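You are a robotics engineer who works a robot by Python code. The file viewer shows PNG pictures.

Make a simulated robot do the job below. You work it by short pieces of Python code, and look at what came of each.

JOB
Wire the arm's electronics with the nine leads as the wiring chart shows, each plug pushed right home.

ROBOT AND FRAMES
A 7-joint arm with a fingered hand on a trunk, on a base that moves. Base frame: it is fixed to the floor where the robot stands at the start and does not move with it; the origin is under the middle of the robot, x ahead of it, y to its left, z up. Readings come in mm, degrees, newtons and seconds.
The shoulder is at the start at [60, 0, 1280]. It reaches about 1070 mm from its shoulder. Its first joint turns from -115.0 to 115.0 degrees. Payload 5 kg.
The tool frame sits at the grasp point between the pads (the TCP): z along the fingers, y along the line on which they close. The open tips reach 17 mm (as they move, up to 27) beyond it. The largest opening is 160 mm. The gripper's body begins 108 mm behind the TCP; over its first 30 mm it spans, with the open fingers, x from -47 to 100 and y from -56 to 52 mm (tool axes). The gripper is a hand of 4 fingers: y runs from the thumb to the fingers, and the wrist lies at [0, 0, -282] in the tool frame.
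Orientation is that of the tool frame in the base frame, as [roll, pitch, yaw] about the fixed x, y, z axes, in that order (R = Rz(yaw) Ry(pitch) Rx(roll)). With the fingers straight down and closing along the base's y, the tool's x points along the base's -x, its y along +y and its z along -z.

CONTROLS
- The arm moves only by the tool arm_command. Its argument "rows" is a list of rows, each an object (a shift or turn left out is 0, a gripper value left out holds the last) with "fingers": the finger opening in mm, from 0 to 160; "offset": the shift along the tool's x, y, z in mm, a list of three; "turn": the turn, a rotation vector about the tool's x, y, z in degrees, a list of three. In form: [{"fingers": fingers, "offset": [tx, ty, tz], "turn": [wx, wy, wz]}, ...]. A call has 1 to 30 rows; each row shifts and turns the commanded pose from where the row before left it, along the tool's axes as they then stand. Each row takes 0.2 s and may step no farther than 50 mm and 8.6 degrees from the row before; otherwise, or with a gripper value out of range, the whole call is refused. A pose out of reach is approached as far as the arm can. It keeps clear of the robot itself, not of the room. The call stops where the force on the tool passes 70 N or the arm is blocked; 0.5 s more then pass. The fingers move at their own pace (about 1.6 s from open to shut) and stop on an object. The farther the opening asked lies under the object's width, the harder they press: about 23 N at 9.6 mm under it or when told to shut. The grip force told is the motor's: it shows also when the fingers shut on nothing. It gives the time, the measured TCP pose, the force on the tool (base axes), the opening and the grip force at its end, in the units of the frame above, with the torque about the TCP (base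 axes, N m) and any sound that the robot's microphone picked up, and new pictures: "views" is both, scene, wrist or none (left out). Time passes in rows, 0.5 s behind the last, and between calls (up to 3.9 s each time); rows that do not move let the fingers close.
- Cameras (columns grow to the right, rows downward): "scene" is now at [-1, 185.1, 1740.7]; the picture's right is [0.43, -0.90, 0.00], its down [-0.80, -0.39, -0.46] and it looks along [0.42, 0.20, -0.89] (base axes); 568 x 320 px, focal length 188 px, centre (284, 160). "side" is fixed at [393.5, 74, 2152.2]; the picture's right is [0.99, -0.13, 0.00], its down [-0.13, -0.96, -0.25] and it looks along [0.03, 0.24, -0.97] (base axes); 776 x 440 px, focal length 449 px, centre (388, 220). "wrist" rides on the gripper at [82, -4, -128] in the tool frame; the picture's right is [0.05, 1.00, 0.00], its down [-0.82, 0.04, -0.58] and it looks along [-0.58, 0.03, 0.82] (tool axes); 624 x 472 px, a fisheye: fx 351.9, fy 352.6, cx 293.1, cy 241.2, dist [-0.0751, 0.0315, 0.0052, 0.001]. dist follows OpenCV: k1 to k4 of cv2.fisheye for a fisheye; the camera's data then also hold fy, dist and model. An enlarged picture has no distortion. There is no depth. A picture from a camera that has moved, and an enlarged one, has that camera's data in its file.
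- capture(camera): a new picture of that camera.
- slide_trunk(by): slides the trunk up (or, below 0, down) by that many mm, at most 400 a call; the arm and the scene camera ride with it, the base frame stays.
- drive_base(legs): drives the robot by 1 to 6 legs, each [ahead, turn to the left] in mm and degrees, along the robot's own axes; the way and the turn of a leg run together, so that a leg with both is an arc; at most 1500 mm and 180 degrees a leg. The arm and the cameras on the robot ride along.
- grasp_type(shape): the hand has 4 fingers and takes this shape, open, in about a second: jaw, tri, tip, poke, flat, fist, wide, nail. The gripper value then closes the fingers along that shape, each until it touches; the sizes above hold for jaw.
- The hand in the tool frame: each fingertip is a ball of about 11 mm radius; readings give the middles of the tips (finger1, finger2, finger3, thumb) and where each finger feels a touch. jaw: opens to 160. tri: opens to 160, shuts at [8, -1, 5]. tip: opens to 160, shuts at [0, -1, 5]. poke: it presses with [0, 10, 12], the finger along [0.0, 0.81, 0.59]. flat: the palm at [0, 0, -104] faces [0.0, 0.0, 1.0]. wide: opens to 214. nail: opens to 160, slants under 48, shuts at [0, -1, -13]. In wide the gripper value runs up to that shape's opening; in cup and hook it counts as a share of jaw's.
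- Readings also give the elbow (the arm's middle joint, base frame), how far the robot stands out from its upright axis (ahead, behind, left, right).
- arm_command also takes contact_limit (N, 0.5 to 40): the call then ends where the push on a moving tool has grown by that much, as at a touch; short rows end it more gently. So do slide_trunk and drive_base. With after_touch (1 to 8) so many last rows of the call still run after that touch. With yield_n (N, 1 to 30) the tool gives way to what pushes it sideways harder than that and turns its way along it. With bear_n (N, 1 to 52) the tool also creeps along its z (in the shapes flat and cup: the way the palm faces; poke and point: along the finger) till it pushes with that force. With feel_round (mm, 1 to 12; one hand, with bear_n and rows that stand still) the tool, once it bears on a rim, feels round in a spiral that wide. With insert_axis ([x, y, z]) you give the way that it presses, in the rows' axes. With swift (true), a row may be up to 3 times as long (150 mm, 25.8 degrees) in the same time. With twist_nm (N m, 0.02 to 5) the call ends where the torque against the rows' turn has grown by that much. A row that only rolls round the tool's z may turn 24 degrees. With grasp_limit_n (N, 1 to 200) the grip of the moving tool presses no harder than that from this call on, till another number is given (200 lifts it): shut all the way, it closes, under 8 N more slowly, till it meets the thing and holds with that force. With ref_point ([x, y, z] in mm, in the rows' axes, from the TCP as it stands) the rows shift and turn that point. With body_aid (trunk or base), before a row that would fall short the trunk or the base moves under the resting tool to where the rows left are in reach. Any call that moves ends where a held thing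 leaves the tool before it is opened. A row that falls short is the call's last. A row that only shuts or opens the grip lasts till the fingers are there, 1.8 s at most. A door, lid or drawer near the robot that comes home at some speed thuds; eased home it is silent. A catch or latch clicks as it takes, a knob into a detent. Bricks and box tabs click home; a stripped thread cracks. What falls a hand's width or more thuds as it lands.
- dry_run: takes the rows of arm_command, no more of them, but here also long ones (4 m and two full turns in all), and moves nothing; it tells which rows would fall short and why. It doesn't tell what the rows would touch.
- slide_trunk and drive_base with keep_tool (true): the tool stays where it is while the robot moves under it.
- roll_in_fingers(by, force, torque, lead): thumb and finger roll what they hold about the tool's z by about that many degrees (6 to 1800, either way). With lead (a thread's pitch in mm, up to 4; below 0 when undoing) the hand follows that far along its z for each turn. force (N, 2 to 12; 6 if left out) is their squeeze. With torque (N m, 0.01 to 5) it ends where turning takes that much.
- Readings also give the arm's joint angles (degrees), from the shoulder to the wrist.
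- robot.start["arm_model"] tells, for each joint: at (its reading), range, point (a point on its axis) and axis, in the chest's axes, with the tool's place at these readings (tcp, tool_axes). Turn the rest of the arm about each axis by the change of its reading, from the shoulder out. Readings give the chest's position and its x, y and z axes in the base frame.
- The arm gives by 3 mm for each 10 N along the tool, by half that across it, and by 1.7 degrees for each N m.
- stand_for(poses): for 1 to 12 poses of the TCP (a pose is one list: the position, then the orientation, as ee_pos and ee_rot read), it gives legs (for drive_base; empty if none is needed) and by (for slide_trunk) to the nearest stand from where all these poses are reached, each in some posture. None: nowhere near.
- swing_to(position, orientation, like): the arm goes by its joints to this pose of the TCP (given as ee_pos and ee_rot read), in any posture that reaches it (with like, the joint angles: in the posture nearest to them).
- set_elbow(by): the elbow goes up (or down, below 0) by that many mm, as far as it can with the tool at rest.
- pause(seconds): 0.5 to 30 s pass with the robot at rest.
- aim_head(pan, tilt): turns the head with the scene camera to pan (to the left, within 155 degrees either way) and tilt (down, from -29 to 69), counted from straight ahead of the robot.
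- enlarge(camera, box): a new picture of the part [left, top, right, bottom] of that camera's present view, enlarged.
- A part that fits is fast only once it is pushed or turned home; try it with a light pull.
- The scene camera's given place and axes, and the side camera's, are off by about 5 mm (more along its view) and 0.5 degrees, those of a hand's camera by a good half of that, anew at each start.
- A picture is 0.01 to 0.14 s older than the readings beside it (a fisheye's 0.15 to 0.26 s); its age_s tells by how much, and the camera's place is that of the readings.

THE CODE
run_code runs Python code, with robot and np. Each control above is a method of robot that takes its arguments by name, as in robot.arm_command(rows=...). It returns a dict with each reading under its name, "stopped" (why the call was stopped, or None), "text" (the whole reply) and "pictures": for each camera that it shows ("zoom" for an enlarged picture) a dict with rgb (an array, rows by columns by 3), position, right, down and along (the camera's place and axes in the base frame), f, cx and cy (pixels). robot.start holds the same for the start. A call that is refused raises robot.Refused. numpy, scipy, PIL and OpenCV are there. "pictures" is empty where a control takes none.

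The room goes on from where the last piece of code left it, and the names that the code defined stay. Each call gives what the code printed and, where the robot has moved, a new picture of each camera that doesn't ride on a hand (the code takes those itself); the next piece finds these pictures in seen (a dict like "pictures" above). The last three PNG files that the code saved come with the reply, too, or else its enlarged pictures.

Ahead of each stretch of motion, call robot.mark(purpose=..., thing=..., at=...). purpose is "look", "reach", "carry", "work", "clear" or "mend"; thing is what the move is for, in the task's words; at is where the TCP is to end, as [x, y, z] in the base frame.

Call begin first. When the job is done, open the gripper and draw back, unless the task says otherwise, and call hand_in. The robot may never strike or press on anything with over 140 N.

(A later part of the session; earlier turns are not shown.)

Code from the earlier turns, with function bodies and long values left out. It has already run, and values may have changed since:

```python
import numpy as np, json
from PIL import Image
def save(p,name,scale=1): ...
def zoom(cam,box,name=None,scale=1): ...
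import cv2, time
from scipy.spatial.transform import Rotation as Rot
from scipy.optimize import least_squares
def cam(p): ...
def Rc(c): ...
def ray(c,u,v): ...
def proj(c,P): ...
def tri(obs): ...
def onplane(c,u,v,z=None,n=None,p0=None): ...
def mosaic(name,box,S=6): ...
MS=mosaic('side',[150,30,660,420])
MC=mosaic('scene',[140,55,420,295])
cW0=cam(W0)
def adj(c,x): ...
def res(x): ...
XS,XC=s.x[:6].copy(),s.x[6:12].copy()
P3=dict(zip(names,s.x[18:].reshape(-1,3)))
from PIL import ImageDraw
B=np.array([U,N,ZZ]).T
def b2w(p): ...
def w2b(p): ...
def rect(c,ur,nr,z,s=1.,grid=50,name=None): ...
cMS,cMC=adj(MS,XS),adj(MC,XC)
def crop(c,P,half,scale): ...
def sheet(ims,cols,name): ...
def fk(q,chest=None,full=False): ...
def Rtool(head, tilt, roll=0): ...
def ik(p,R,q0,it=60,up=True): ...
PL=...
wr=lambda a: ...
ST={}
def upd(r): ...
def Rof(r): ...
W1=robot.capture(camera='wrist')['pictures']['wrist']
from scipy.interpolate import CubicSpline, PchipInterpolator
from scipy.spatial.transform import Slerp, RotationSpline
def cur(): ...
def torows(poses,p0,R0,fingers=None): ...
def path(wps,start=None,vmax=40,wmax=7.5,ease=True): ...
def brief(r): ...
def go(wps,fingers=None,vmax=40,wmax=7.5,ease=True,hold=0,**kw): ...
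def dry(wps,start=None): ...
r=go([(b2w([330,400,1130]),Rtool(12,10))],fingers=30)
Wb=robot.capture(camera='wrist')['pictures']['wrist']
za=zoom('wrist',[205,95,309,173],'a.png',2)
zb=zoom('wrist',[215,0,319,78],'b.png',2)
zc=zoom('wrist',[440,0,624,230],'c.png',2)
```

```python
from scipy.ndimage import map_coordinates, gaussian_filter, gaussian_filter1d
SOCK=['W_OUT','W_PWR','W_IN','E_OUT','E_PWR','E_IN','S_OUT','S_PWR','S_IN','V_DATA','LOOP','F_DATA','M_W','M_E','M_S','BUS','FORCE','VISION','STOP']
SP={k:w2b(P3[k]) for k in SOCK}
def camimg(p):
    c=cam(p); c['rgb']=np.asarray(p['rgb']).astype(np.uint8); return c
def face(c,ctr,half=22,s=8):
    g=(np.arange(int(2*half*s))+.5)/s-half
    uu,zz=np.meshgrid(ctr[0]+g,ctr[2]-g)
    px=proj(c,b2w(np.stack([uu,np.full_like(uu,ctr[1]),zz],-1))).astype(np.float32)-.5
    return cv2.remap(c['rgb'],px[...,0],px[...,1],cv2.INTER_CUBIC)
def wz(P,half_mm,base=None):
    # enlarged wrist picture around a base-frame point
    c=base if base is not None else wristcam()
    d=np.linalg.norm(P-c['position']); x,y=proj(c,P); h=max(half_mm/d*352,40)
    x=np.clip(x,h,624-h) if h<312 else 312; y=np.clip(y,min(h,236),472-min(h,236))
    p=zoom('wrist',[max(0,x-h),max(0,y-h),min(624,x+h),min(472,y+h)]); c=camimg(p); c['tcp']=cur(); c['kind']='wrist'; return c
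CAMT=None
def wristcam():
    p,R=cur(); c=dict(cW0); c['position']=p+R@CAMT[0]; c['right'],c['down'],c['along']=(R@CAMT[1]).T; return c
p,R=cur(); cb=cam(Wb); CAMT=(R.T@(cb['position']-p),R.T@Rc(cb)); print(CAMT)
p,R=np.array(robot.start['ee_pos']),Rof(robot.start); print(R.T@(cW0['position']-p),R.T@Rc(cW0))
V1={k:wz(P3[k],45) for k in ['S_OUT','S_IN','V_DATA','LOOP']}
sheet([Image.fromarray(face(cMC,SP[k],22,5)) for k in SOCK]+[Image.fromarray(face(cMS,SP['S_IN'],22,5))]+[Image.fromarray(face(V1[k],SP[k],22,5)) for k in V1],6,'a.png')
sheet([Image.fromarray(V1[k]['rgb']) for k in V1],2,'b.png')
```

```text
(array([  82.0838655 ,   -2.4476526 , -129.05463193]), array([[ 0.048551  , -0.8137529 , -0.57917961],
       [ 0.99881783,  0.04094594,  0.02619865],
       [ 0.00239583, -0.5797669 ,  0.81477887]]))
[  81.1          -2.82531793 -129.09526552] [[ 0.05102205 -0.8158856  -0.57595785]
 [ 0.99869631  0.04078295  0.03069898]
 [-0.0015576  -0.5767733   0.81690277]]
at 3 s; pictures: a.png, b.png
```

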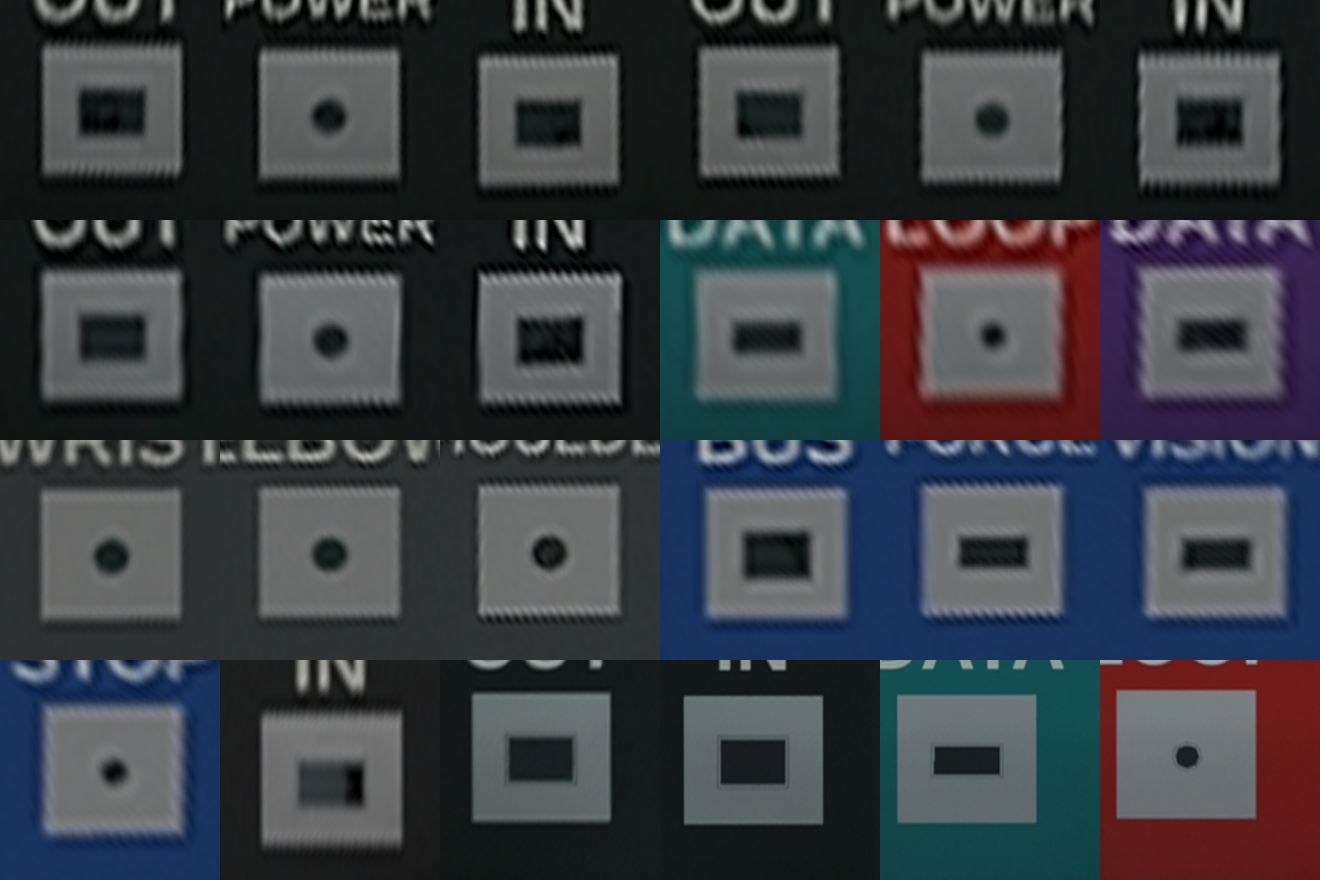

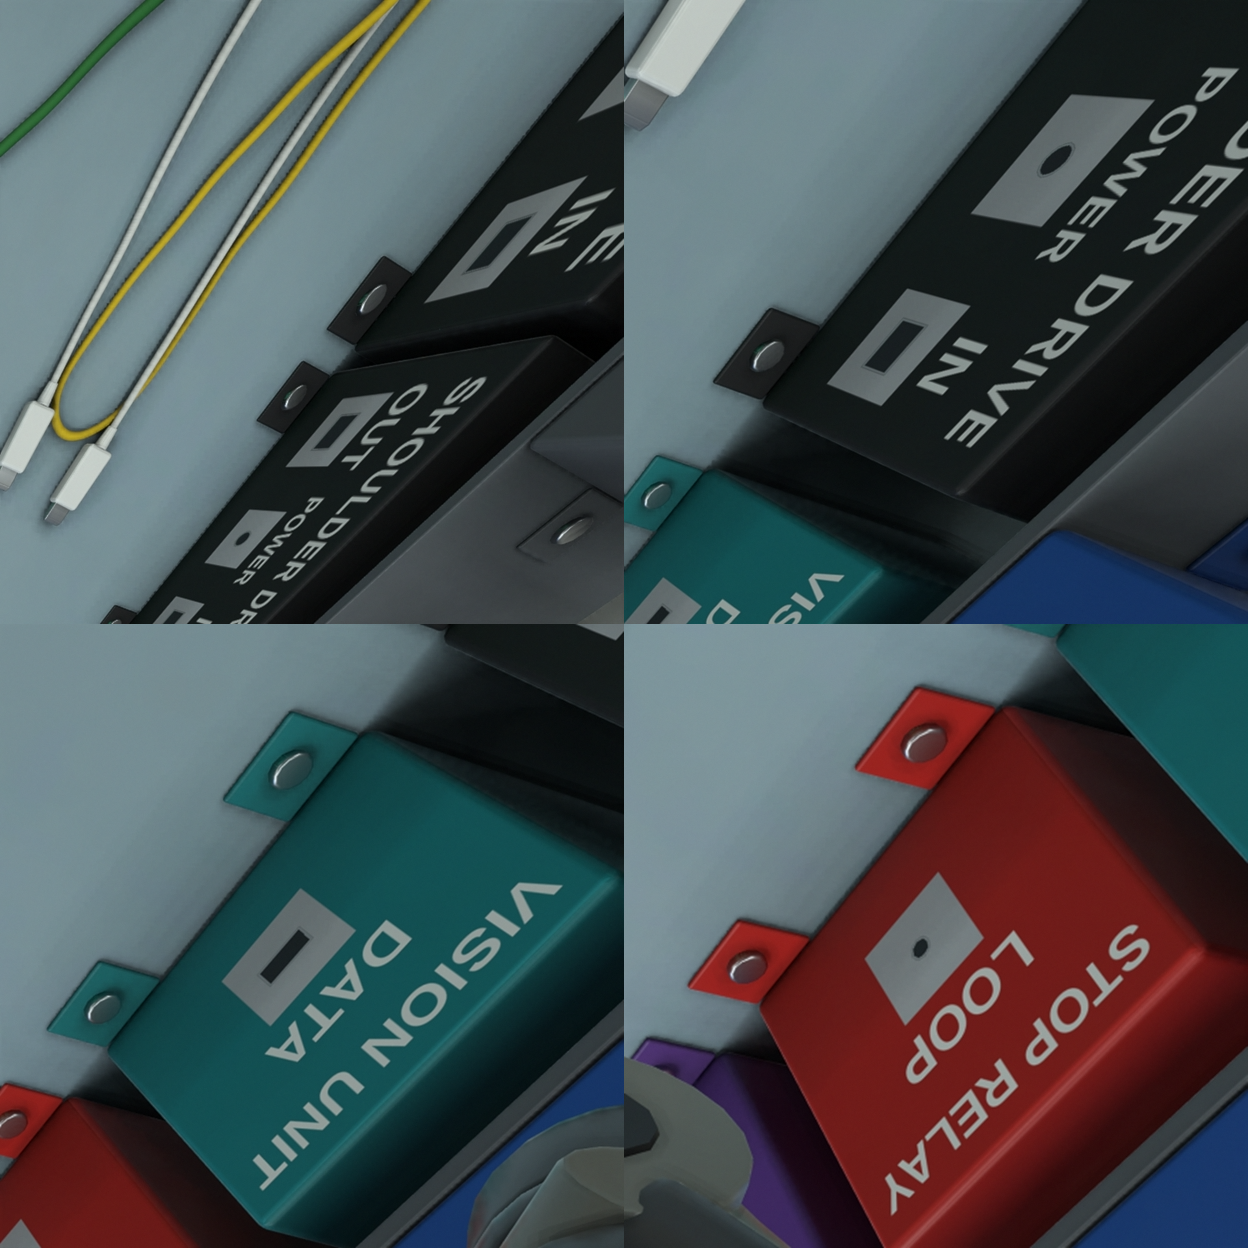

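```python
def plate(c,ctr,half=24,s=8,show=False):
    im=face(c,ctr,half,s).astype(np.float32); g=im.min(2); g=gaussian_filter(g,1.0)
    n=g.shape[0]; gx=np.gradient(g,axis=1); gy=np.gradient(g,axis=0)
    hw,hh=14*s,13*s; m=int((half-14.5)*s); c0=n//2
    best=None
    Ax=gaussian_filter1d(cv2.blur(gx,(1,int(1.6*hh))),2,axis=1); Ay=gaussian_filter1d(cv2.blur(gy,(int(1.6*hw),1)),2,axis=0)
    ys,xs=np.mgrid[c0-m:c0+m,c0-m:c0+m]
    sc=Ax[ys,xs-hw]-Ax[ys,xs+hw]+Ay[ys-hh,xs]-Ay[ys+hh,xs]; i=np.unravel_index(sc.argmax(),sc.shape); y0,x0=ys[i],xs[i]
    E=[]
    for side,sg in(('L',1),('R',-1),('T',1),('B',-1)):
        for t in np.linspace(-.8,.8,9):
            if side in'LR': y=int(y0+t*hh); x=x0-sg*hw; pr=sg*gx[y-6:y+7,x-9:x+10].mean(0)
            else: x=int(x0+t*hw); y=y0-sg*hh; pr=sg*gy[y-9:y+10,x-6:x+7].mean(1)
            if len(pr)<19: continue
            k=pr.argmax()
            if k<2 or k>16 or pr[k]<1: continue
            w=np.clip(pr-pr[k]*.4,0,None); w[np.abs(np.arange(19)-k)>5]=0; o=(w*np.arange(19)).sum()/w.sum()-9
            X,Y=(x+o,y) if side in'LR' else (x,y+o)
            P=b2w([ctr[0]+(X+.5)/s-half,ctr[1],ctr[2]-((Y+.5)/s-half)]); E.append((side,proj(c,P)))
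    return E,np.array([ctr[0]+(x0+.5)/s-half,ctr[1],ctr[2]-((y0+.5)/s-half)])
OBS=[]
def addobs(kind,raw,k,c=None,wt=1):
    E,ctr=plate(c or raw,SP[k]); d=np.array([Rc(raw).T@ray(raw,*e[1]) for e in E])
    OBS.append(dict(kind=kind,k=k,pos=raw['position'],R=Rc(raw),d=d,side=np.array([e[0] for e in E]),wt=wt)); return len(E),(ctr-SP[k]).round(1)
for k in SOCK: addobs('scene',MC,k,cMC); addobs('side',MS,k,cMS)
for k,v in [('S_OUT','S_OUT'),('S_PWR','S_IN'),('S_IN','S_IN'),('V_DATA','V_DATA'),('LOOP','LOOP')]: print(k,addobs('wrist',V1[v],k))
CAL=dict(side=XS.copy(),scene=XC.copy(),wrist=np.zeros(6))
def camfix(kind,pos,R,x):
    if kind=='wrist': return pos+R@x[:3],R@Rot.from_rotvec(np.radians(x[3:])).as_matrix()
    return pos+x[:3],Rot.from_rotvec(np.radians(x[3:])).as_matrix()@R
def fix(c,kind='wrist'):
    d=dict(c); pos,R=camfix(kind,c['position'],Rc(c),CAL[kind]); d['position']=pos; d['right'],d['down'],d['along']=R.T; return d
FACE=np.array([0.,695.5])
def solve_cal(verbose=True):
    def f(x,det=False):
        X=dict(side=x[:6],scene=x[6:12],wrist=x[12:18]); a,nf,zl,zu,hw,hh=x[18:24]; us=dict(zip(SOCK,x[24:]))
        Bm=Rot.from_euler('z',a,degrees=True).as_matrix()@B
        r=[x[:3]/6,x[3:6]/.5,x[6:9]/6,x[9:12]/.5,x[12:15]/3,x[15:18]/.3,[(hw-14)/.1,(hh-13)/.1]]; D=[]
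        for o in OBS:
            pos,R=camfix(o['kind'],o['pos'],o['R'],X[o['kind']]); pos=(pos-b2w([200,695,0]))@Bm+[200,695,0]; d=o['d']@R.T@Bm
            P=pos+d*((nf-pos[1])/d[:,1])[:,None]; z=zl if SP[o['k']][2]<950 else zu; s=o['side']
            e=np.where(s=='L',P[:,0]-us[o['k']]+hw,np.where(s=='R',P[:,0]-us[o['k']]-hw,np.where(s=='T',P[:,2]-z-hh,P[:,2]-z+hh)))
            lr=(s=='L')|(s=='R'); sig=np.where(lr,*{'side':(.7,2.5),'scene':(.7,1.2),'wrist':(.5,.7)}[o['kind']])/o['wt']
            r.append(e/sig); D.append((o['kind'],o['k'],round(float(np.median(e[lr])),2) if lr.any() else None,round(float(np.median(e[~lr])),2) if (~lr).any() else None))
        return D if det else np.concatenate(r)
    x0=np.r_[CAL['side'],CAL['scene'],CAL['wrist'],FACE,891.5,1014,14,13,[SP[k][0] for k in SOCK]]
    s=least_squares(f,x0,loss='soft_l1'); x=s.x
    CAL.update(side=x[:6],scene=x[6:12],wrist=x[12:18]); FACE[:]=x[18:20]
    for k,u in zip(SOCK,x[24:]):
        a=np.radians(x[18]); du,dn=u-200,x[19]-695
        SP[k]=np.array([200+du*np.cos(a)-dn*np.sin(a),695+du*np.sin(a)+dn*np.cos(a),x[20] if SP[k][2]<950 else x[21]])
    print('cost',round(s.cost,1),len(s.fun)); print(x[:18].reshape(3,6).round(2)); print(x[18:24].round(2)); print(dict(zip(SOCK,x[24:].round(1).tolist())))
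    if verbose: print([d for d in f(x,True) if d[0]=='wrist' or verbose>1])
solve_cal(2)
```

```text
S_OUT (36, array([-1.7,  0. ,  2.4]))
S_PWR (36, array([-2.7,  0. ,  1.9]))
S_IN (36, array([-3.3,  0. ,  1.9]))
V_DATA (36, array([-4.7,  0. ,  2.2]))
LOOP (36, array([-4.7,  0. ,  3.1]))
cost 20.4 1568
[[ 1.01  2.55 -3.27 -0.21  0.31 -0.24]
 [-2.23  3.38  2.49  0.15 -0.06  0.45]
 [-1.3   0.55  0.36  0.07 -0.04 -0.04]]
[-6.00000e-02  6.96720e+02  8.90520e+02  1.01491e+03  1.40100e+01
  1.29800e+01]
{'W_OUT': -183.2, 'W_PWR': -135.3, 'W_IN': -87.6, 'E_OUT': -27.0, 'E_PWR': 20.8, 'E_IN': 68.6, 'S_OUT': 129.2, 'S_PWR': 177.1, 'S_IN': 224.9, 'V_DATA': 322.4, 'LOOP': 436.8, 'F_DATA': 550.8, 'M_W': -55.7, 'M_E': 19.0, 'M_S': 93.6, 'BUS': 287.7, 'FORCE': 362.3, 'VISION': 437.0, 'STOP': 506.4}
[('scene', 'W_OUT', -0.0, 0.01), ('side', 'W_OUT', 0.01, 0.03), ('scene', 'W_PWR', 0.05, -0.19), ('side', 'W_PWR', -0.04, 0.05), ('scene', 'W_IN', 0.06, -0.25), ('side', 'W_IN', -0.07, 0.05), ('scene', 'E_OUT', -0.08, 0.21), ('side', 'E_OUT', 0.08, -0.08), ('scene', 'E_PWR', -0.06, 0.22), ('side', 'E_PWR', 0.06, 0.03), ('scene', 'E_IN', 0.01, 0.14), ('side', 'E_IN', 0.01, 0.05), ('scene', 'S_OUT', 0.06, -0.16), ('side', 'S_OUT', -0.0, -0.1), ('scene', 'S_PWR', -0.08, -0.16), ('side', 'S_PWR', 0.05, -0.04), ('scene', 'S_IN', 0.07, -0.05), ('side', 'S_IN', 0.01, 0.06), ('scene', 'V_DATA', 0.08, 0.08), ('side', 'V_DATA', -0.05, 0.1), ('scene', 'LOOP', 0.14, -0.16), ('side', 'LOOP', -0.15, 0.24), ('scene', 'F_DATA', 0.01, 0.02), ('side', 'F_DATA', 0.13, 0.04), ('scene', 'M_W', 0.06, -0.04), ('side', 'M_W', -0.07, -0.05), ('scene', 'M_E', -0.07, 0.03), ('side', 'M_E', 0.09, -0.02), ('scene', 'M_S', 0.01, 0.14), ('side', 'M_S', 0.0, -0.08), ('scene', 'BUS', 0.03, -0.2), ('side', 'BUS', -0.02, -0.17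), ('scene', 'FORCE', -0.16, -0.04), ('side', 'FORCE', 0.05, -0.05), ('scene', 'VISION', 0.09, 0.07), ('side', 'VISION', -0.13, -0.02), ('scene', 'STOP', -0.01, 0.14), ('side', 'STOP', 0.06, -0.05), ('wrist', 'S_OUT', 0.01, -0.01), ('wrist', 'S_PWR', 0.01, -0.01), ('wrist', 'S_IN', -0.01, 0.03), ('wrist', 'V_DATA', -0.01, -0.02), ('wrist', 'LOOP', 0.01, 0.01)]
at 3 s; pictures: none, as the robot has not moved
```

```python
from scipy.spatial import ConvexHull
DIM={'G':dict(L=27,W=15,H=12,r=1.5,Lt=12,Wt=11.7,Ht=8),'W':dict(L=27,W=17,H=9,r=1.5,Lt=9,Wt=12,Ht=4.5),'R':dict(L=27,W=13,H=13,r=1.5,Lt=9,Wt=5.5,Ht=5.5),'Y':dict(L=27,W=13,H=13,r=1.5,Lt=13,Wt=3.5,Ht=3.5)}
_i=np.arange(120)+.5; _ph=np.arccos(1-2*_i/120); _th=np.pi*(1+5**.5)*_i; SPH=np.c_[np.cos(_th)*np.sin(_ph),np.sin(_th)*np.sin(_ph),np.cos(_ph)]
def support(kind,D,d):
    # support points of the body (plug frame: x to the tip, origin at the body's front) in directions d
    r=D['r']; p=r*d; p[:,0]+=np.where(d[:,0]>0,-r,-D['L']+r)
    if kind in'GW': p[:,1]+=np.sign(d[:,1])*(D['W']/2-r); p[:,2]+=np.sign(d[:,2])*(D['H']/2-r)
    else: p[:,1:]+=d[:,1:]/np.maximum(np.linalg.norm(d[:,1:],axis=1),1e-9)[:,None]*(D['W']/2-r)
    return p
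def bodypts(kind,D):
    if kind in'GW': return support(kind,D,SPH.copy())
    a,b=np.meshgrid(np.linspace(0,2*np.pi,48,endpoint=False),np.radians([-89,-60,-30,-1,1,30,60,89])); a=a.ravel();b=b.ravel()
    return support(kind,D,np.c_[np.sin(b),np.cos(b)*np.cos(a),np.cos(b)*np.sin(a)])
def ring(x,r,n=24): a=np.linspace(0,2*np.pi,n,endpoint=False); return np.c_[np.full(n,x),r*np.cos(a),r*np.sin(a)]
def tippts(kind,D):
    if kind in'GW': return np.array([[x,y*D['Wt']/2,z*D['Ht']/2] for x in(0,D['Lt']) for y in(-1,1) for z in(-1,1)])
    return np.r_[ring(0,D['Wt']/2),ring(D['Lt'],D['Wt']/2)]
def reliefpts(kind,D): return np.r_[ring(-D['L'],3.6),ring(-D['L']-8,2.6)]
def hull(c,P): q=proj(c,P); return q[ConvexHull(q).vertices]
def score(kind,im):
    im=im.astype(np.float32); R,G,Bl=im[...,0],im[...,1],im[...,2]
    if kind=='G': return (G-np.maximum(R,Bl))/(G+25)
    if kind=='R': return (R-np.maximum(G,Bl))/(R+25)
    if kind=='Y': return (np.minimum(R,G)-Bl)/(G+25)
    return R/255+1.0*(R-Bl)/(G+25)
def Rplug(yaw,pitch=0,roll=0): return B@Rot.from_euler('ZYX',[yaw,-pitch,roll],degrees=True).as_matrix()
def plugang(R): e=Rot.from_matrix(B.T@R).as_euler('ZYX',degrees=True); return np.array([e[0],-e[1],e[2]])
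def inside(h,q,m=0): 
    hh=h.astype(np.float32); return np.array([cv2.pointPolygonTest(hh,(float(x),float(y)),True)>-m for x,y in q])
def edges(c,kind,D,P,R,rng,occ=()):
    if 'S'+kind not in c: c['S'+kind]=gaussian_filter(score(kind,c['rgb']),.8)
    S=c['S'+kind]; h=hull(c,bodypts(kind,D)@R.T+P); k=c['f']/((P-c['position'])@Rc(c)[:,2])
    hh=np.r_[h,h[:1]]; s=np.r_[0,np.cumsum(np.linalg.norm(np.diff(hh,axis=0),axis=1))]; t=np.linspace(0,s[-1],110,endpoint=False)
    at=lambda t:np.c_[np.interp(t%s[-1],s,hh[:,0]),np.interp(t%s[-1],s,hh[:,1])]
    q=at(t); tg=at(t+.3*k)-at(t-.3*k); tg/=np.linalg.norm(tg,axis=1)[:,None]; nr=np.c_[tg[:,1],-tg[:,0]]
    if ((q-h.mean(0))*nr).sum()<0: nr=-nr
    ok=~inside(hull(c,reliefpts(kind,D)@R.T+P),q,.7*k)
    if kind=='W' or ((c['position']-P)@R[:,0])>0: ok&=~inside(hull(c,tippts(kind,D)@R.T+P),q,.5*k)
    for o in occ: ok&=~inside(hull(c,o),q,0)
    m=max(rng*k,2.5); o=np.linspace(-m,m,int(m*4)+1); out=[]
    for qi,ni,ti in zip(q[ok],nr[ok],tg[ok]):
        if not(m<qi[0]<S.shape[1]-m and m<qi[1]<S.shape[0]-m): continue
        pr=np.mean([map_coordinates(S,[(qi[1]-.5+ti[1]*a)+o*ni[1],(qi[0]-.5+ti[0]*a)+o*ni[0]],order=1) for a in(-.2*k,0,.2*k)],0)
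        g=-gaussian_filter1d(pr,1.5,order=1)/(o[1]-o[0]); j=g.argmax()
        if j<1 or j>len(o)-2 or g[j]<.012: continue
        w=np.clip(g-.5*g[j],0,None); w[np.abs(o-o[j])>3]=0
        out.append(qi+ni*(w@o/w.sum()))
    return np.array(out).reshape(-1,2),k
def sdist(h,q):
    a=h; b=np.roll(h,-1,0); t=b-a; t/=np.maximum(np.linalg.norm(t,axis=1),1e-9)[:,None]; n=np.c_[t[:,1],-t[:,0]]
    if ((a-h.mean(0))*n).sum()<0: n=-n
    return (((q[:,None]-a[None])*n[None]).sum(2)).max(1)
def fitplug(cs,kind,x0,sig,dims=(),rngs=(3,1.5,.7),occ=(),D=None,extra=None,quiet=False):
    # x: u,n,z of the body's front, yaw,pitch,roll (bench axes); sig: prior widths
    D=dict(D or DIM[kind]); x0=np.r_[x0,[D[d] for d in dims]].astype(float); sig=np.r_[sig,[3]*len(dims)]; x=x0.copy()
    def un(x):
        DD=dict(D); DD.update(zip(dims,x[6:])); 
        if kind in'RY': DD['H']=DD['W']
        return b2w(x[:3]),Rplug(*x[3:6]),DD
    for rng in rngs:
        P,R,DD=un(x); E=[edges(c,kind,DD,P,R,rng,occ) for c in cs]
        def f(x):
            P,R,DD=un(x); bp=bodypts(kind,DD)@R.T+P
            r=[sdist(hull(c,bp),e)/max(.7,.08*k) for c,(e,k) in zip(cs,E) if len(e)]
            pr=(x-x0)/sig*3
            if extra: pr=np.r_[pr,extra(P,R,DD)*3]
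            return np.concatenate(r),pr
        sc=max(1,rng*2)
        def g(x):
            a,b=f(x); return np.r_[np.sign(a)*sc*np.sqrt(np.log1p((a/sc)**2)),b]
        s=least_squares(g,x,x_scale=np.minimum(sig,1),diff_step=None); x=s.x
    P,R,DD=un(x); a=f(x)[0]
    sd=np.sqrt(np.diag(np.linalg.inv(s.jac.T@s.jac)))*3
    if not quiet: print(kind,'fit',x.round(2),'sd',sd.round(2),'n',len(a),'med',np.median(np.abs(a)).round(2))
    return dict(x=x[:6],P=P,R=R,D=DD,E=E,kind=kind,cs=cs)
def overlay(F,i=0,half=30,size=500,extra=(),ctr=None):
    c=F['cs'][i]; P,R,D,kind=F['P'],F['R'],F['D'],F['kind']; C=P-R[:,0]*10 if ctr is None else ctr
    k=c['f']/((C-c['position'])@Rc(c)[:,2]); x,y=proj(c,C); s=size/(2*half*k)
    M=np.array([[s,0,size/2-s*x+.5*s-.5],[0,s,size/2-s*y+.5*s-.5]]); I=Image.fromarray(cv2.warpAffine(c['rgb'],M,(size,size),flags=cv2.INTER_CUBIC)); d=ImageDraw.Draw(I)
    T=lambda q:[tuple(v) for v in (np.asarray(q)-[x,y])*s+size/2]
    for pp,col in((bodypts(kind,D),(255,0,255)),(tippts(kind,D),(0,255,255))):
        h=hull(c,pp@R.T+P); d.line(T(np.r_[h,h[:1]]),fill=col)
    for e in T(F['E'][i][0]): d.ellipse([e[0]-1,e[1]-1,e[0]+1,e[1]+1],fill=(255,255,0))
    for pp in extra: h=hull(c,pp); d.line(T(np.r_[h,h[:1]]),fill=(255,128,0))
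    return I
fMS,fMC=fix(MS,'side'),fix(MC,'scene')
def x_from(k,z,L=27): u,n,h=PL[k]; return [u-2+L/2*np.cos(np.radians(h)),n+1+L/2*np.sin(np.radians(h)),z,h,0,0]
wa,wb_=fix(camimg(za)),fix(camimg(zb)); ims=[]
for k,w in(('G3a',wa),('G3b',wa),('G2b',wb_)):
    F=fitplug([w,fMS,fMC],'G',x_from(k,860),[5,5,5,8,5,3],dims=('L','W','H','r'),rngs=(5,3,1.5,.7)); ims+=[overlay(F,i,28,400) for i in range(3)]
sheet(ims,3,'a.png'); ims=[]
for k,w in(('W2a',fix(V1['S_OUT'])),('W2b',fix(camimg(zc))),('W1a',None),('R2a',None),('R1a',None),('Y2',None)):
    F=fitplug([fMS,fMC]+([w] if w else []),k[0],x_from(k,858),[5,5,5,8,5,3],dims=('L','W','H') if k[0]=='W' else('L','W'),rngs=(5,3,1.5,.7)); ims+=[overlay(F,i,28,400) for i in range(2)]
sheet(ims,4,'b.png')
```

```text
G fit [ 4.3780e+02  4.0300e+02  8.6278e+02  1.7928e+02  5.2000e-01 -6.7000e-01
  2.7800e+01  1.5560e+01  1.2150e+01  1.9100e+00] sd [0.66 0.16 1.26 0.5  3.21 1.61 0.85 0.29 1.4  0.7 ] n 245 med 0.39
G fit [420.79 353.61 863.28 171.65   1.19  -1.76  28.11  15.85  12.77   2.29] sd [0.7  0.14 1.17 0.38 3.3  0.96 0.88 0.13 1.48 0.61] n 245 med 0.33
G fit [ 2.9367e+02  3.2417e+02  8.6156e+02 -1.1903e+02 -2.8000e-01 -1.0000e-02
  2.7930e+01  1.6160e+01  1.2450e+01  2.3500e+00] sd [0.15 0.12 0.66 0.4  1.53 1.59 0.21 0.3  1.76 0.39] n 261 med 0.32
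W fit [ 1.9019e+02  5.8868e+02  8.6044e+02 -2.5800e+00 -1.5200e+00  5.5000e-01
  2.7330e+01  1.5690e+01  1.0570e+01] sd [0.42 0.4  0.94 1.3  2.96 2.89 0.48 0.54 1.2 ] n 252 med 0.16
W fit [ 1.8467e+02  5.4180e+02  8.6399e+02  9.0000e-02 -1.0300e+00 -1.0100e+00
  2.7150e+01  1.6280e+01  4.3200e+00] sd [0.61 0.4  1.2  1.28 3.57 2.92 0.68 0.51 1.57] n 242 med 0.23
W fit [-2.2657e+02  5.1738e+02  8.6070e+02 -6.8370e+01  1.1000e-01 -3.4000e-01
  2.7110e+01  1.6640e+01  9.5800e+00] sd [0.39 0.49 1.07 1.03 3.48 2.26 0.66 0.34 1.35] n 164 med 0.09
R fit [ 1.2870e+01  4.4667e+02  8.6239e+02  1.6130e+01 -1.1700e+00 -6.0000e-02
  2.7790e+01  1.2690e+01] sd [0.31 0.4  1.65 1.23 4.42 2.98 0.53 0.21] n 187 med 0.07
R fit [-3.0754e+02  4.0955e+02  8.6161e+02 -8.1450e+01  6.0000e-02 -5.0000e-02
  2.7660e+01  1.2960e+01] sd [0.46 0.35 1.13 1.44 3.55 2.99 0.51 0.19] n 175 med 0.08
Y fit [-1.1503e+02  6.3377e+02  8.6082e+02  1.7377e+02  4.1000e-01 -4.0000e-02
  2.8500e+01  1.2480e+01] sd [0.35 0.44 1.23 1.38 3.57 2.99 0.56 0.26] n 166 med 0.24
at 3 s; pictures: a.png, b.png
```

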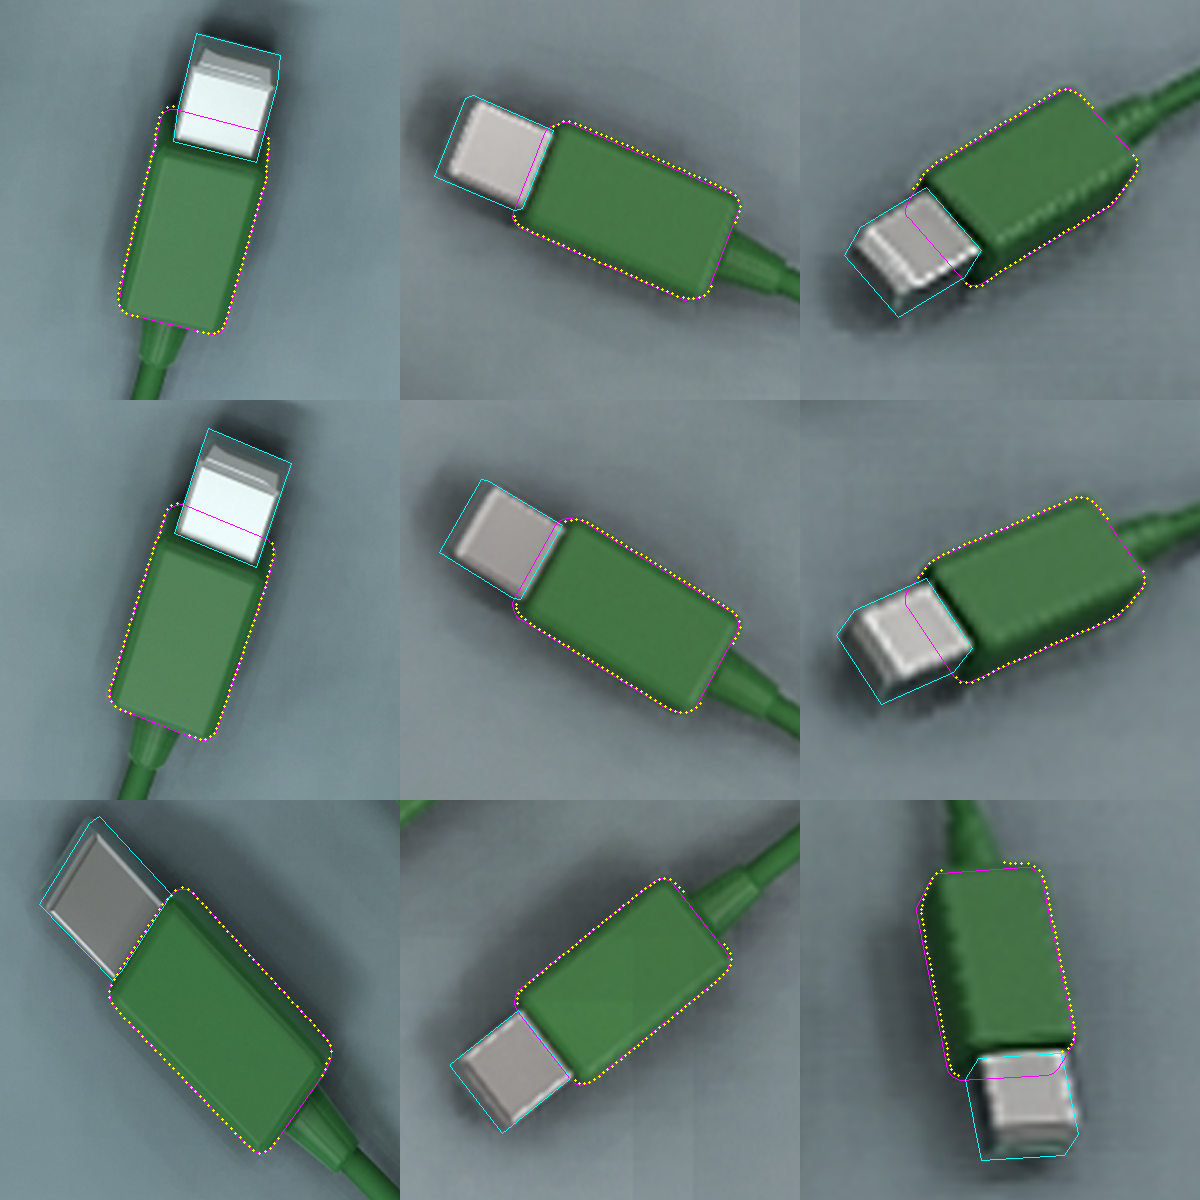

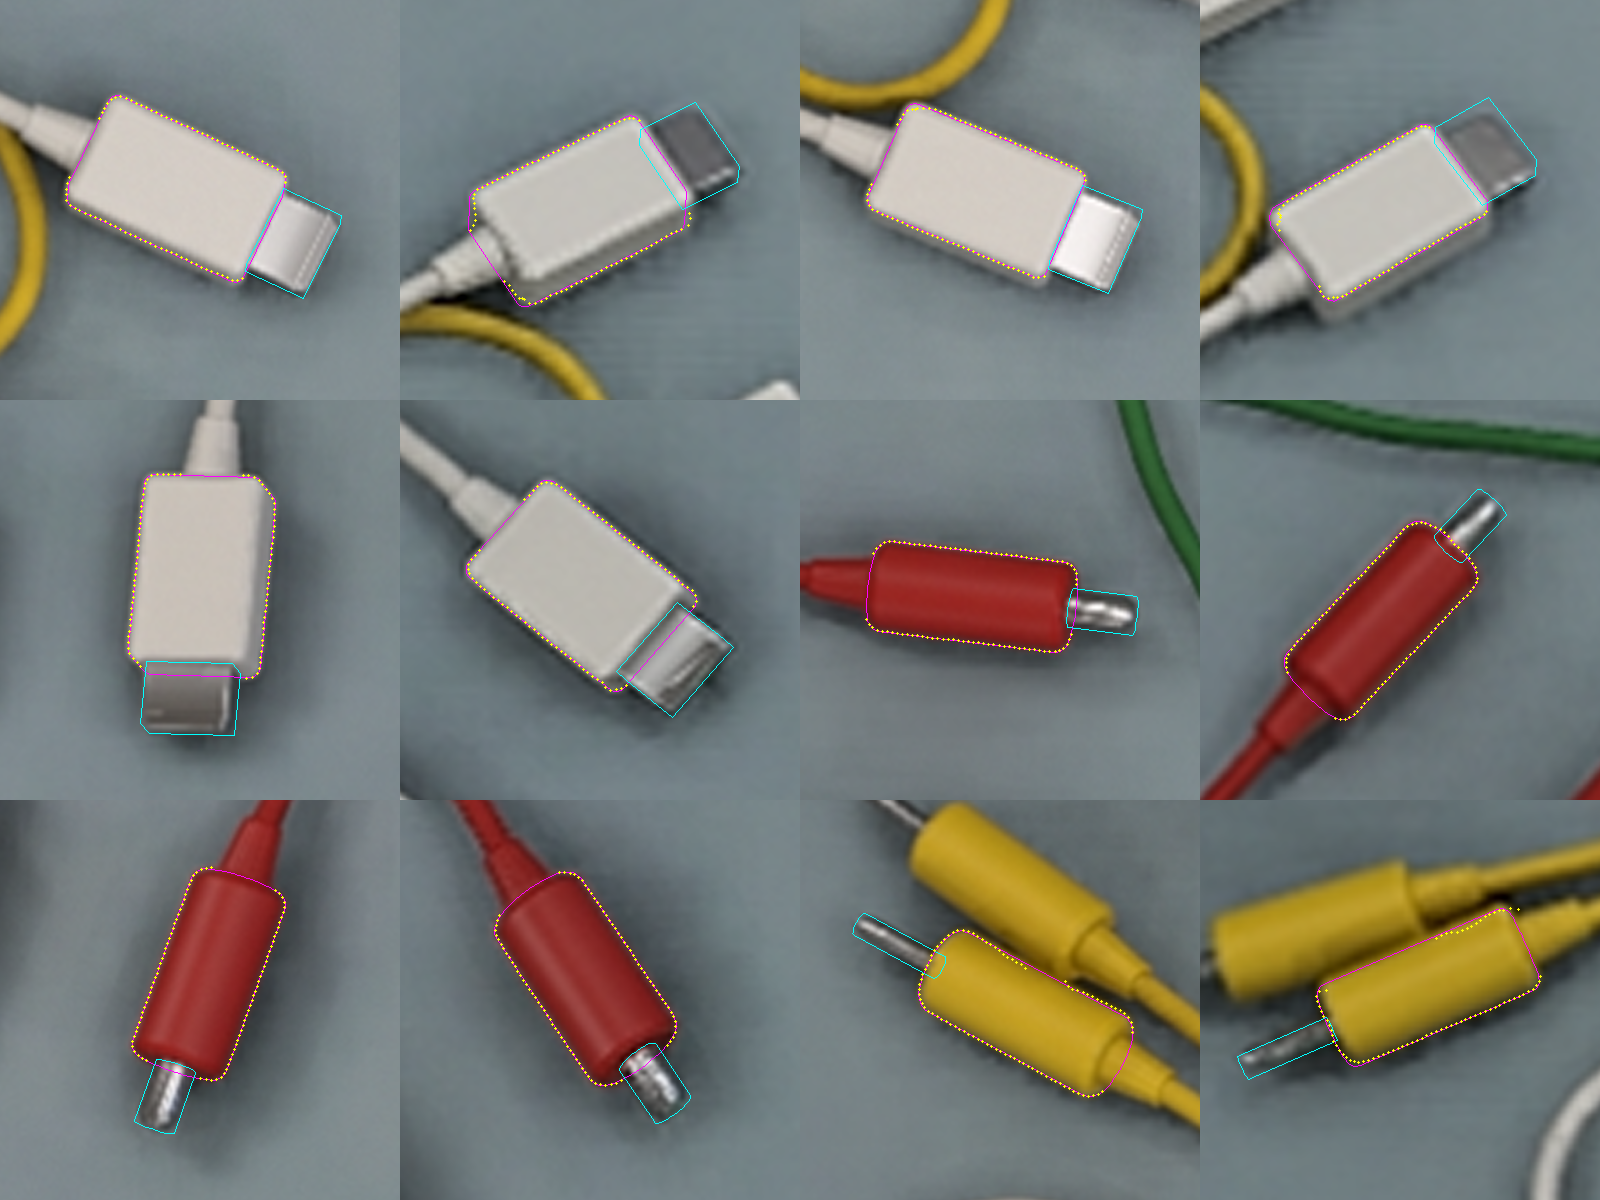

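```python
DIM['G'].update(L=28,W=16,H=13,r=2); DIM['W'].update(L=28,W=17,H=11,r=1.8); DIM['R'].update(L=28,W=13,H=13); DIM['Y'].update(L=28,W=12,H=12)
ZT=855.3
PIN=np.array([0,-1,5.5])   # pinch point in the tool frame
def tcp_for(pinch_b,R): return b2w(pinch_b)-R@PIN
Rg=Rtool(0,35,2); print((Rg@[0,1,0])[2])
Ri=Rtool(95,35)
dry([(tcp_for([200,541,925],Rg),Rg),(tcp_for([166,541,867],Rg),Rg),(tcp_for([180,541,900],Rg),Rg),(tcp_for([380,570,910],Rtool(45,35)),Rtool(45,35)),(tcp_for([551,640,895],Ri),Ri),(tcp_for([551,677,895],Ri),Ri)])
robot.mark(purpose='reach',thing='white lead plug',at=b2w([166,541,870]).round().tolist())
r=upd(robot.grasp_type(shape='tip'))
r=go([(tcp_for([185,541,915],Rg),Rg)],fingers=28)
save(robot.capture(camera='wrist')['pictures']['wrist'],'a.png',2)
```

```text
0.03489949670250099
every row is in reach
fingertips at the last pose, as now bent (base frame): [[693.0, 324.0, 894.0], [795.0, 304.0, 909.0], [714.0, 368.0, 929.0], [845.0, 278.0, 911.0]]
t 6.6 unz [183.  543.9 917.2] F(unz) [-0.7  0.5 -0.5] w 32.9 ff 8.9 q [-91, 57, -34, 108, -24, 30, 19] 
    fingertips: [[29.6, 122.4, -11.8], [0.0, 25.6, 5.9], [-30.0, 122.1, -11.4], [0.5, -31.5, 4.3]]
    joints allow a turn about the tool's z of: [120.0, -220.0]
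    err [ 1.1  2.  -2.3] [ 0.12 -0.43 -0.19] rows 9
at 7 s; pictures: scene, side, a.png
```

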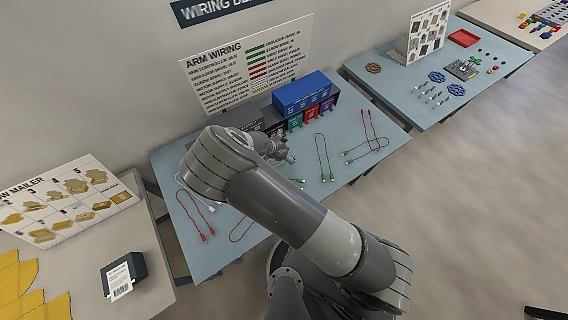

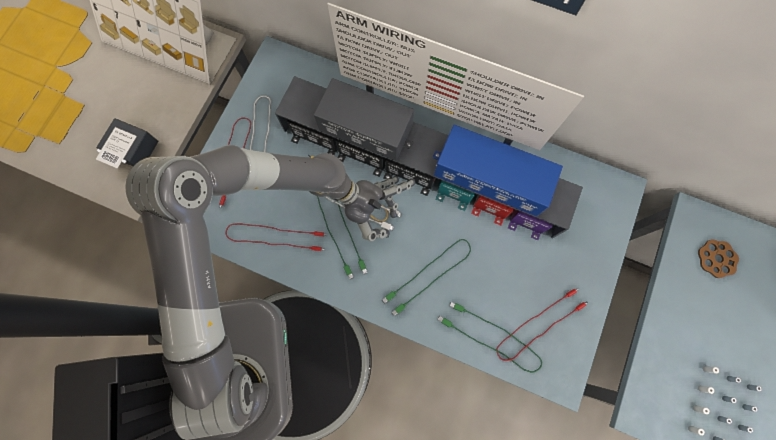

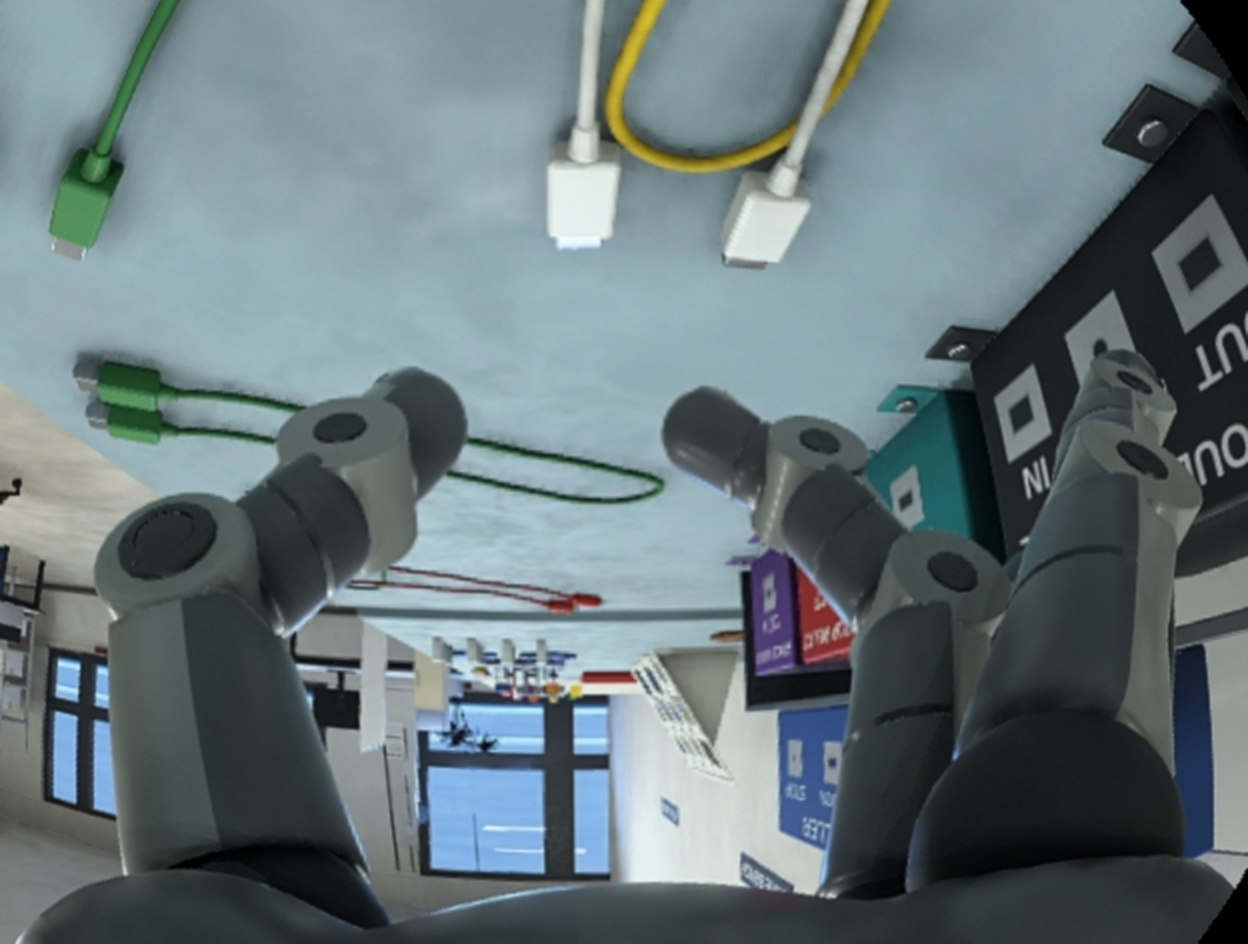

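```python
CAMT=(np.array([82.,-3.5,-128.3]),Rot.from_matrix([CAMT[1],Rof(robot.start).T@Rc(cW0)]).mean().as_matrix())
def tcp_of(c):
    R=Rc(c)@CAMT[1].T; return c['position']-R@CAMT[0],R
def snap():
    c=camimg(robot.capture(camera='wrist')['pictures']['wrist']); ST['cam']=c; return c
c=snap(); p,R=tcp_of(c); print(w2b(p),w2b(cur()[0]),Rot.from_matrix(R@cur()[1].T).as_rotvec(degrees=True))
V2={k:wz(b2w(SP[k]),45,c) for k in ['S_OUT','S_IN','V_DATA','F_DATA','STOP']}
for k in V2: print(k,addobs('wrist',V2[k],k))
solve_cal()
fMS,fMC=fix(MS,'side'),fix(MC,'scene')
zp=wz(b2w([170,550,861]),40,c); zf=wz(p+R@PIN,50,c)
F=fitplug([fix(zp),fMS,fMC],'W',[184.7,541.8,861,0,0,0],[3,3,3,3,3,3],dims=('L','W','H','r'),rngs=(2,1,.6))
sheet([overlay(F,0,24,624),Image.fromarray(zf['rgb'])]+[Image.fromarray(face(fix(V2[k]),SP[k],26,12)) for k in ['S_OUT','S_IN','V_DATA','F_DATA']],3,'a.png')
```

```text
[183.4153752  542.65373415 918.61752631] [182.9935378  543.86385716 917.2       ] [-0.05775038  0.04985559  0.23117254]
S_OUT (36, array([-2.7,  0. , -3.9]))
S_IN (36, array([-3.1,  0. , -3.6]))
V_DATA (30, array([-3.8,  0. , -3.3]))
F_DATA (36, array([-6.4,  0. , -2.4]))
STOP (36, array([-6.4,  0. , -3.6]))
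cost 48.3 1742
[[  5.5    4.04 -32.18  -0.38   0.12  -0.91]
 [ 12.93   7.56 -22.03  -0.04  -0.14  -0.25]
 [ -0.15  -0.91  18.98   0.19  -0.67   0.1 ]]
[-6.50000e-01  6.94230e+02  8.79550e+02  1.00224e+03  1.38000e+01
  1.28400e+01]
{'W_OUT': -162.0, 'W_PWR': -115.0, 'W_IN': -68.0, 'E_OUT': -8.5, 'E_PWR': 38.5, 'E_IN': 85.6, 'S_OUT': 145.2, 'S_PWR': 192.3, 'S_IN': 239.5, 'V_DATA': 335.6, 'LOOP': 448.2, 'F_DATA': 560.9, 'M_W': -37.1, 'M_E': 36.3, 'M_S': 109.7, 'BUS': 300.8, 'FORCE': 374.3, 'VISION': 447.9, 'STOP': 516.3}
[('wrist', 'S_OUT', 0.09, -0.02), ('wrist', 'S_PWR', 0.04, -0.0), ('wrist', 'S_IN', -0.01, 0.04), ('wrist', 'V_DATA', -0.07, 0.05), ('wrist', 'LOOP', -0.06, 0.12), ('wrist', 'S_OUT', -0.16, 0.0), ('wrist', 'S_IN', 0.05, -0.01), ('wrist', 'V_DATA', 0.24, -0.04), ('wrist', 'F_DATA', 0.08, -0.06), ('wrist', 'STOP', -0.12, -0.13)]
W fit [ 1.8711e+02  5.4055e+02  8.5948e+02 -1.4700e+00  9.0000e-02 -1.5100e+00
  3.2370e+01  1.5970e+01  7.3600e+00  1.5800e+00] sd [0.84 0.13 0.6  0.49 2.11 2.28 1.25 0.28 1.6  1.01] n 152 med 0.52
at 7 s; pictures: a.png
```

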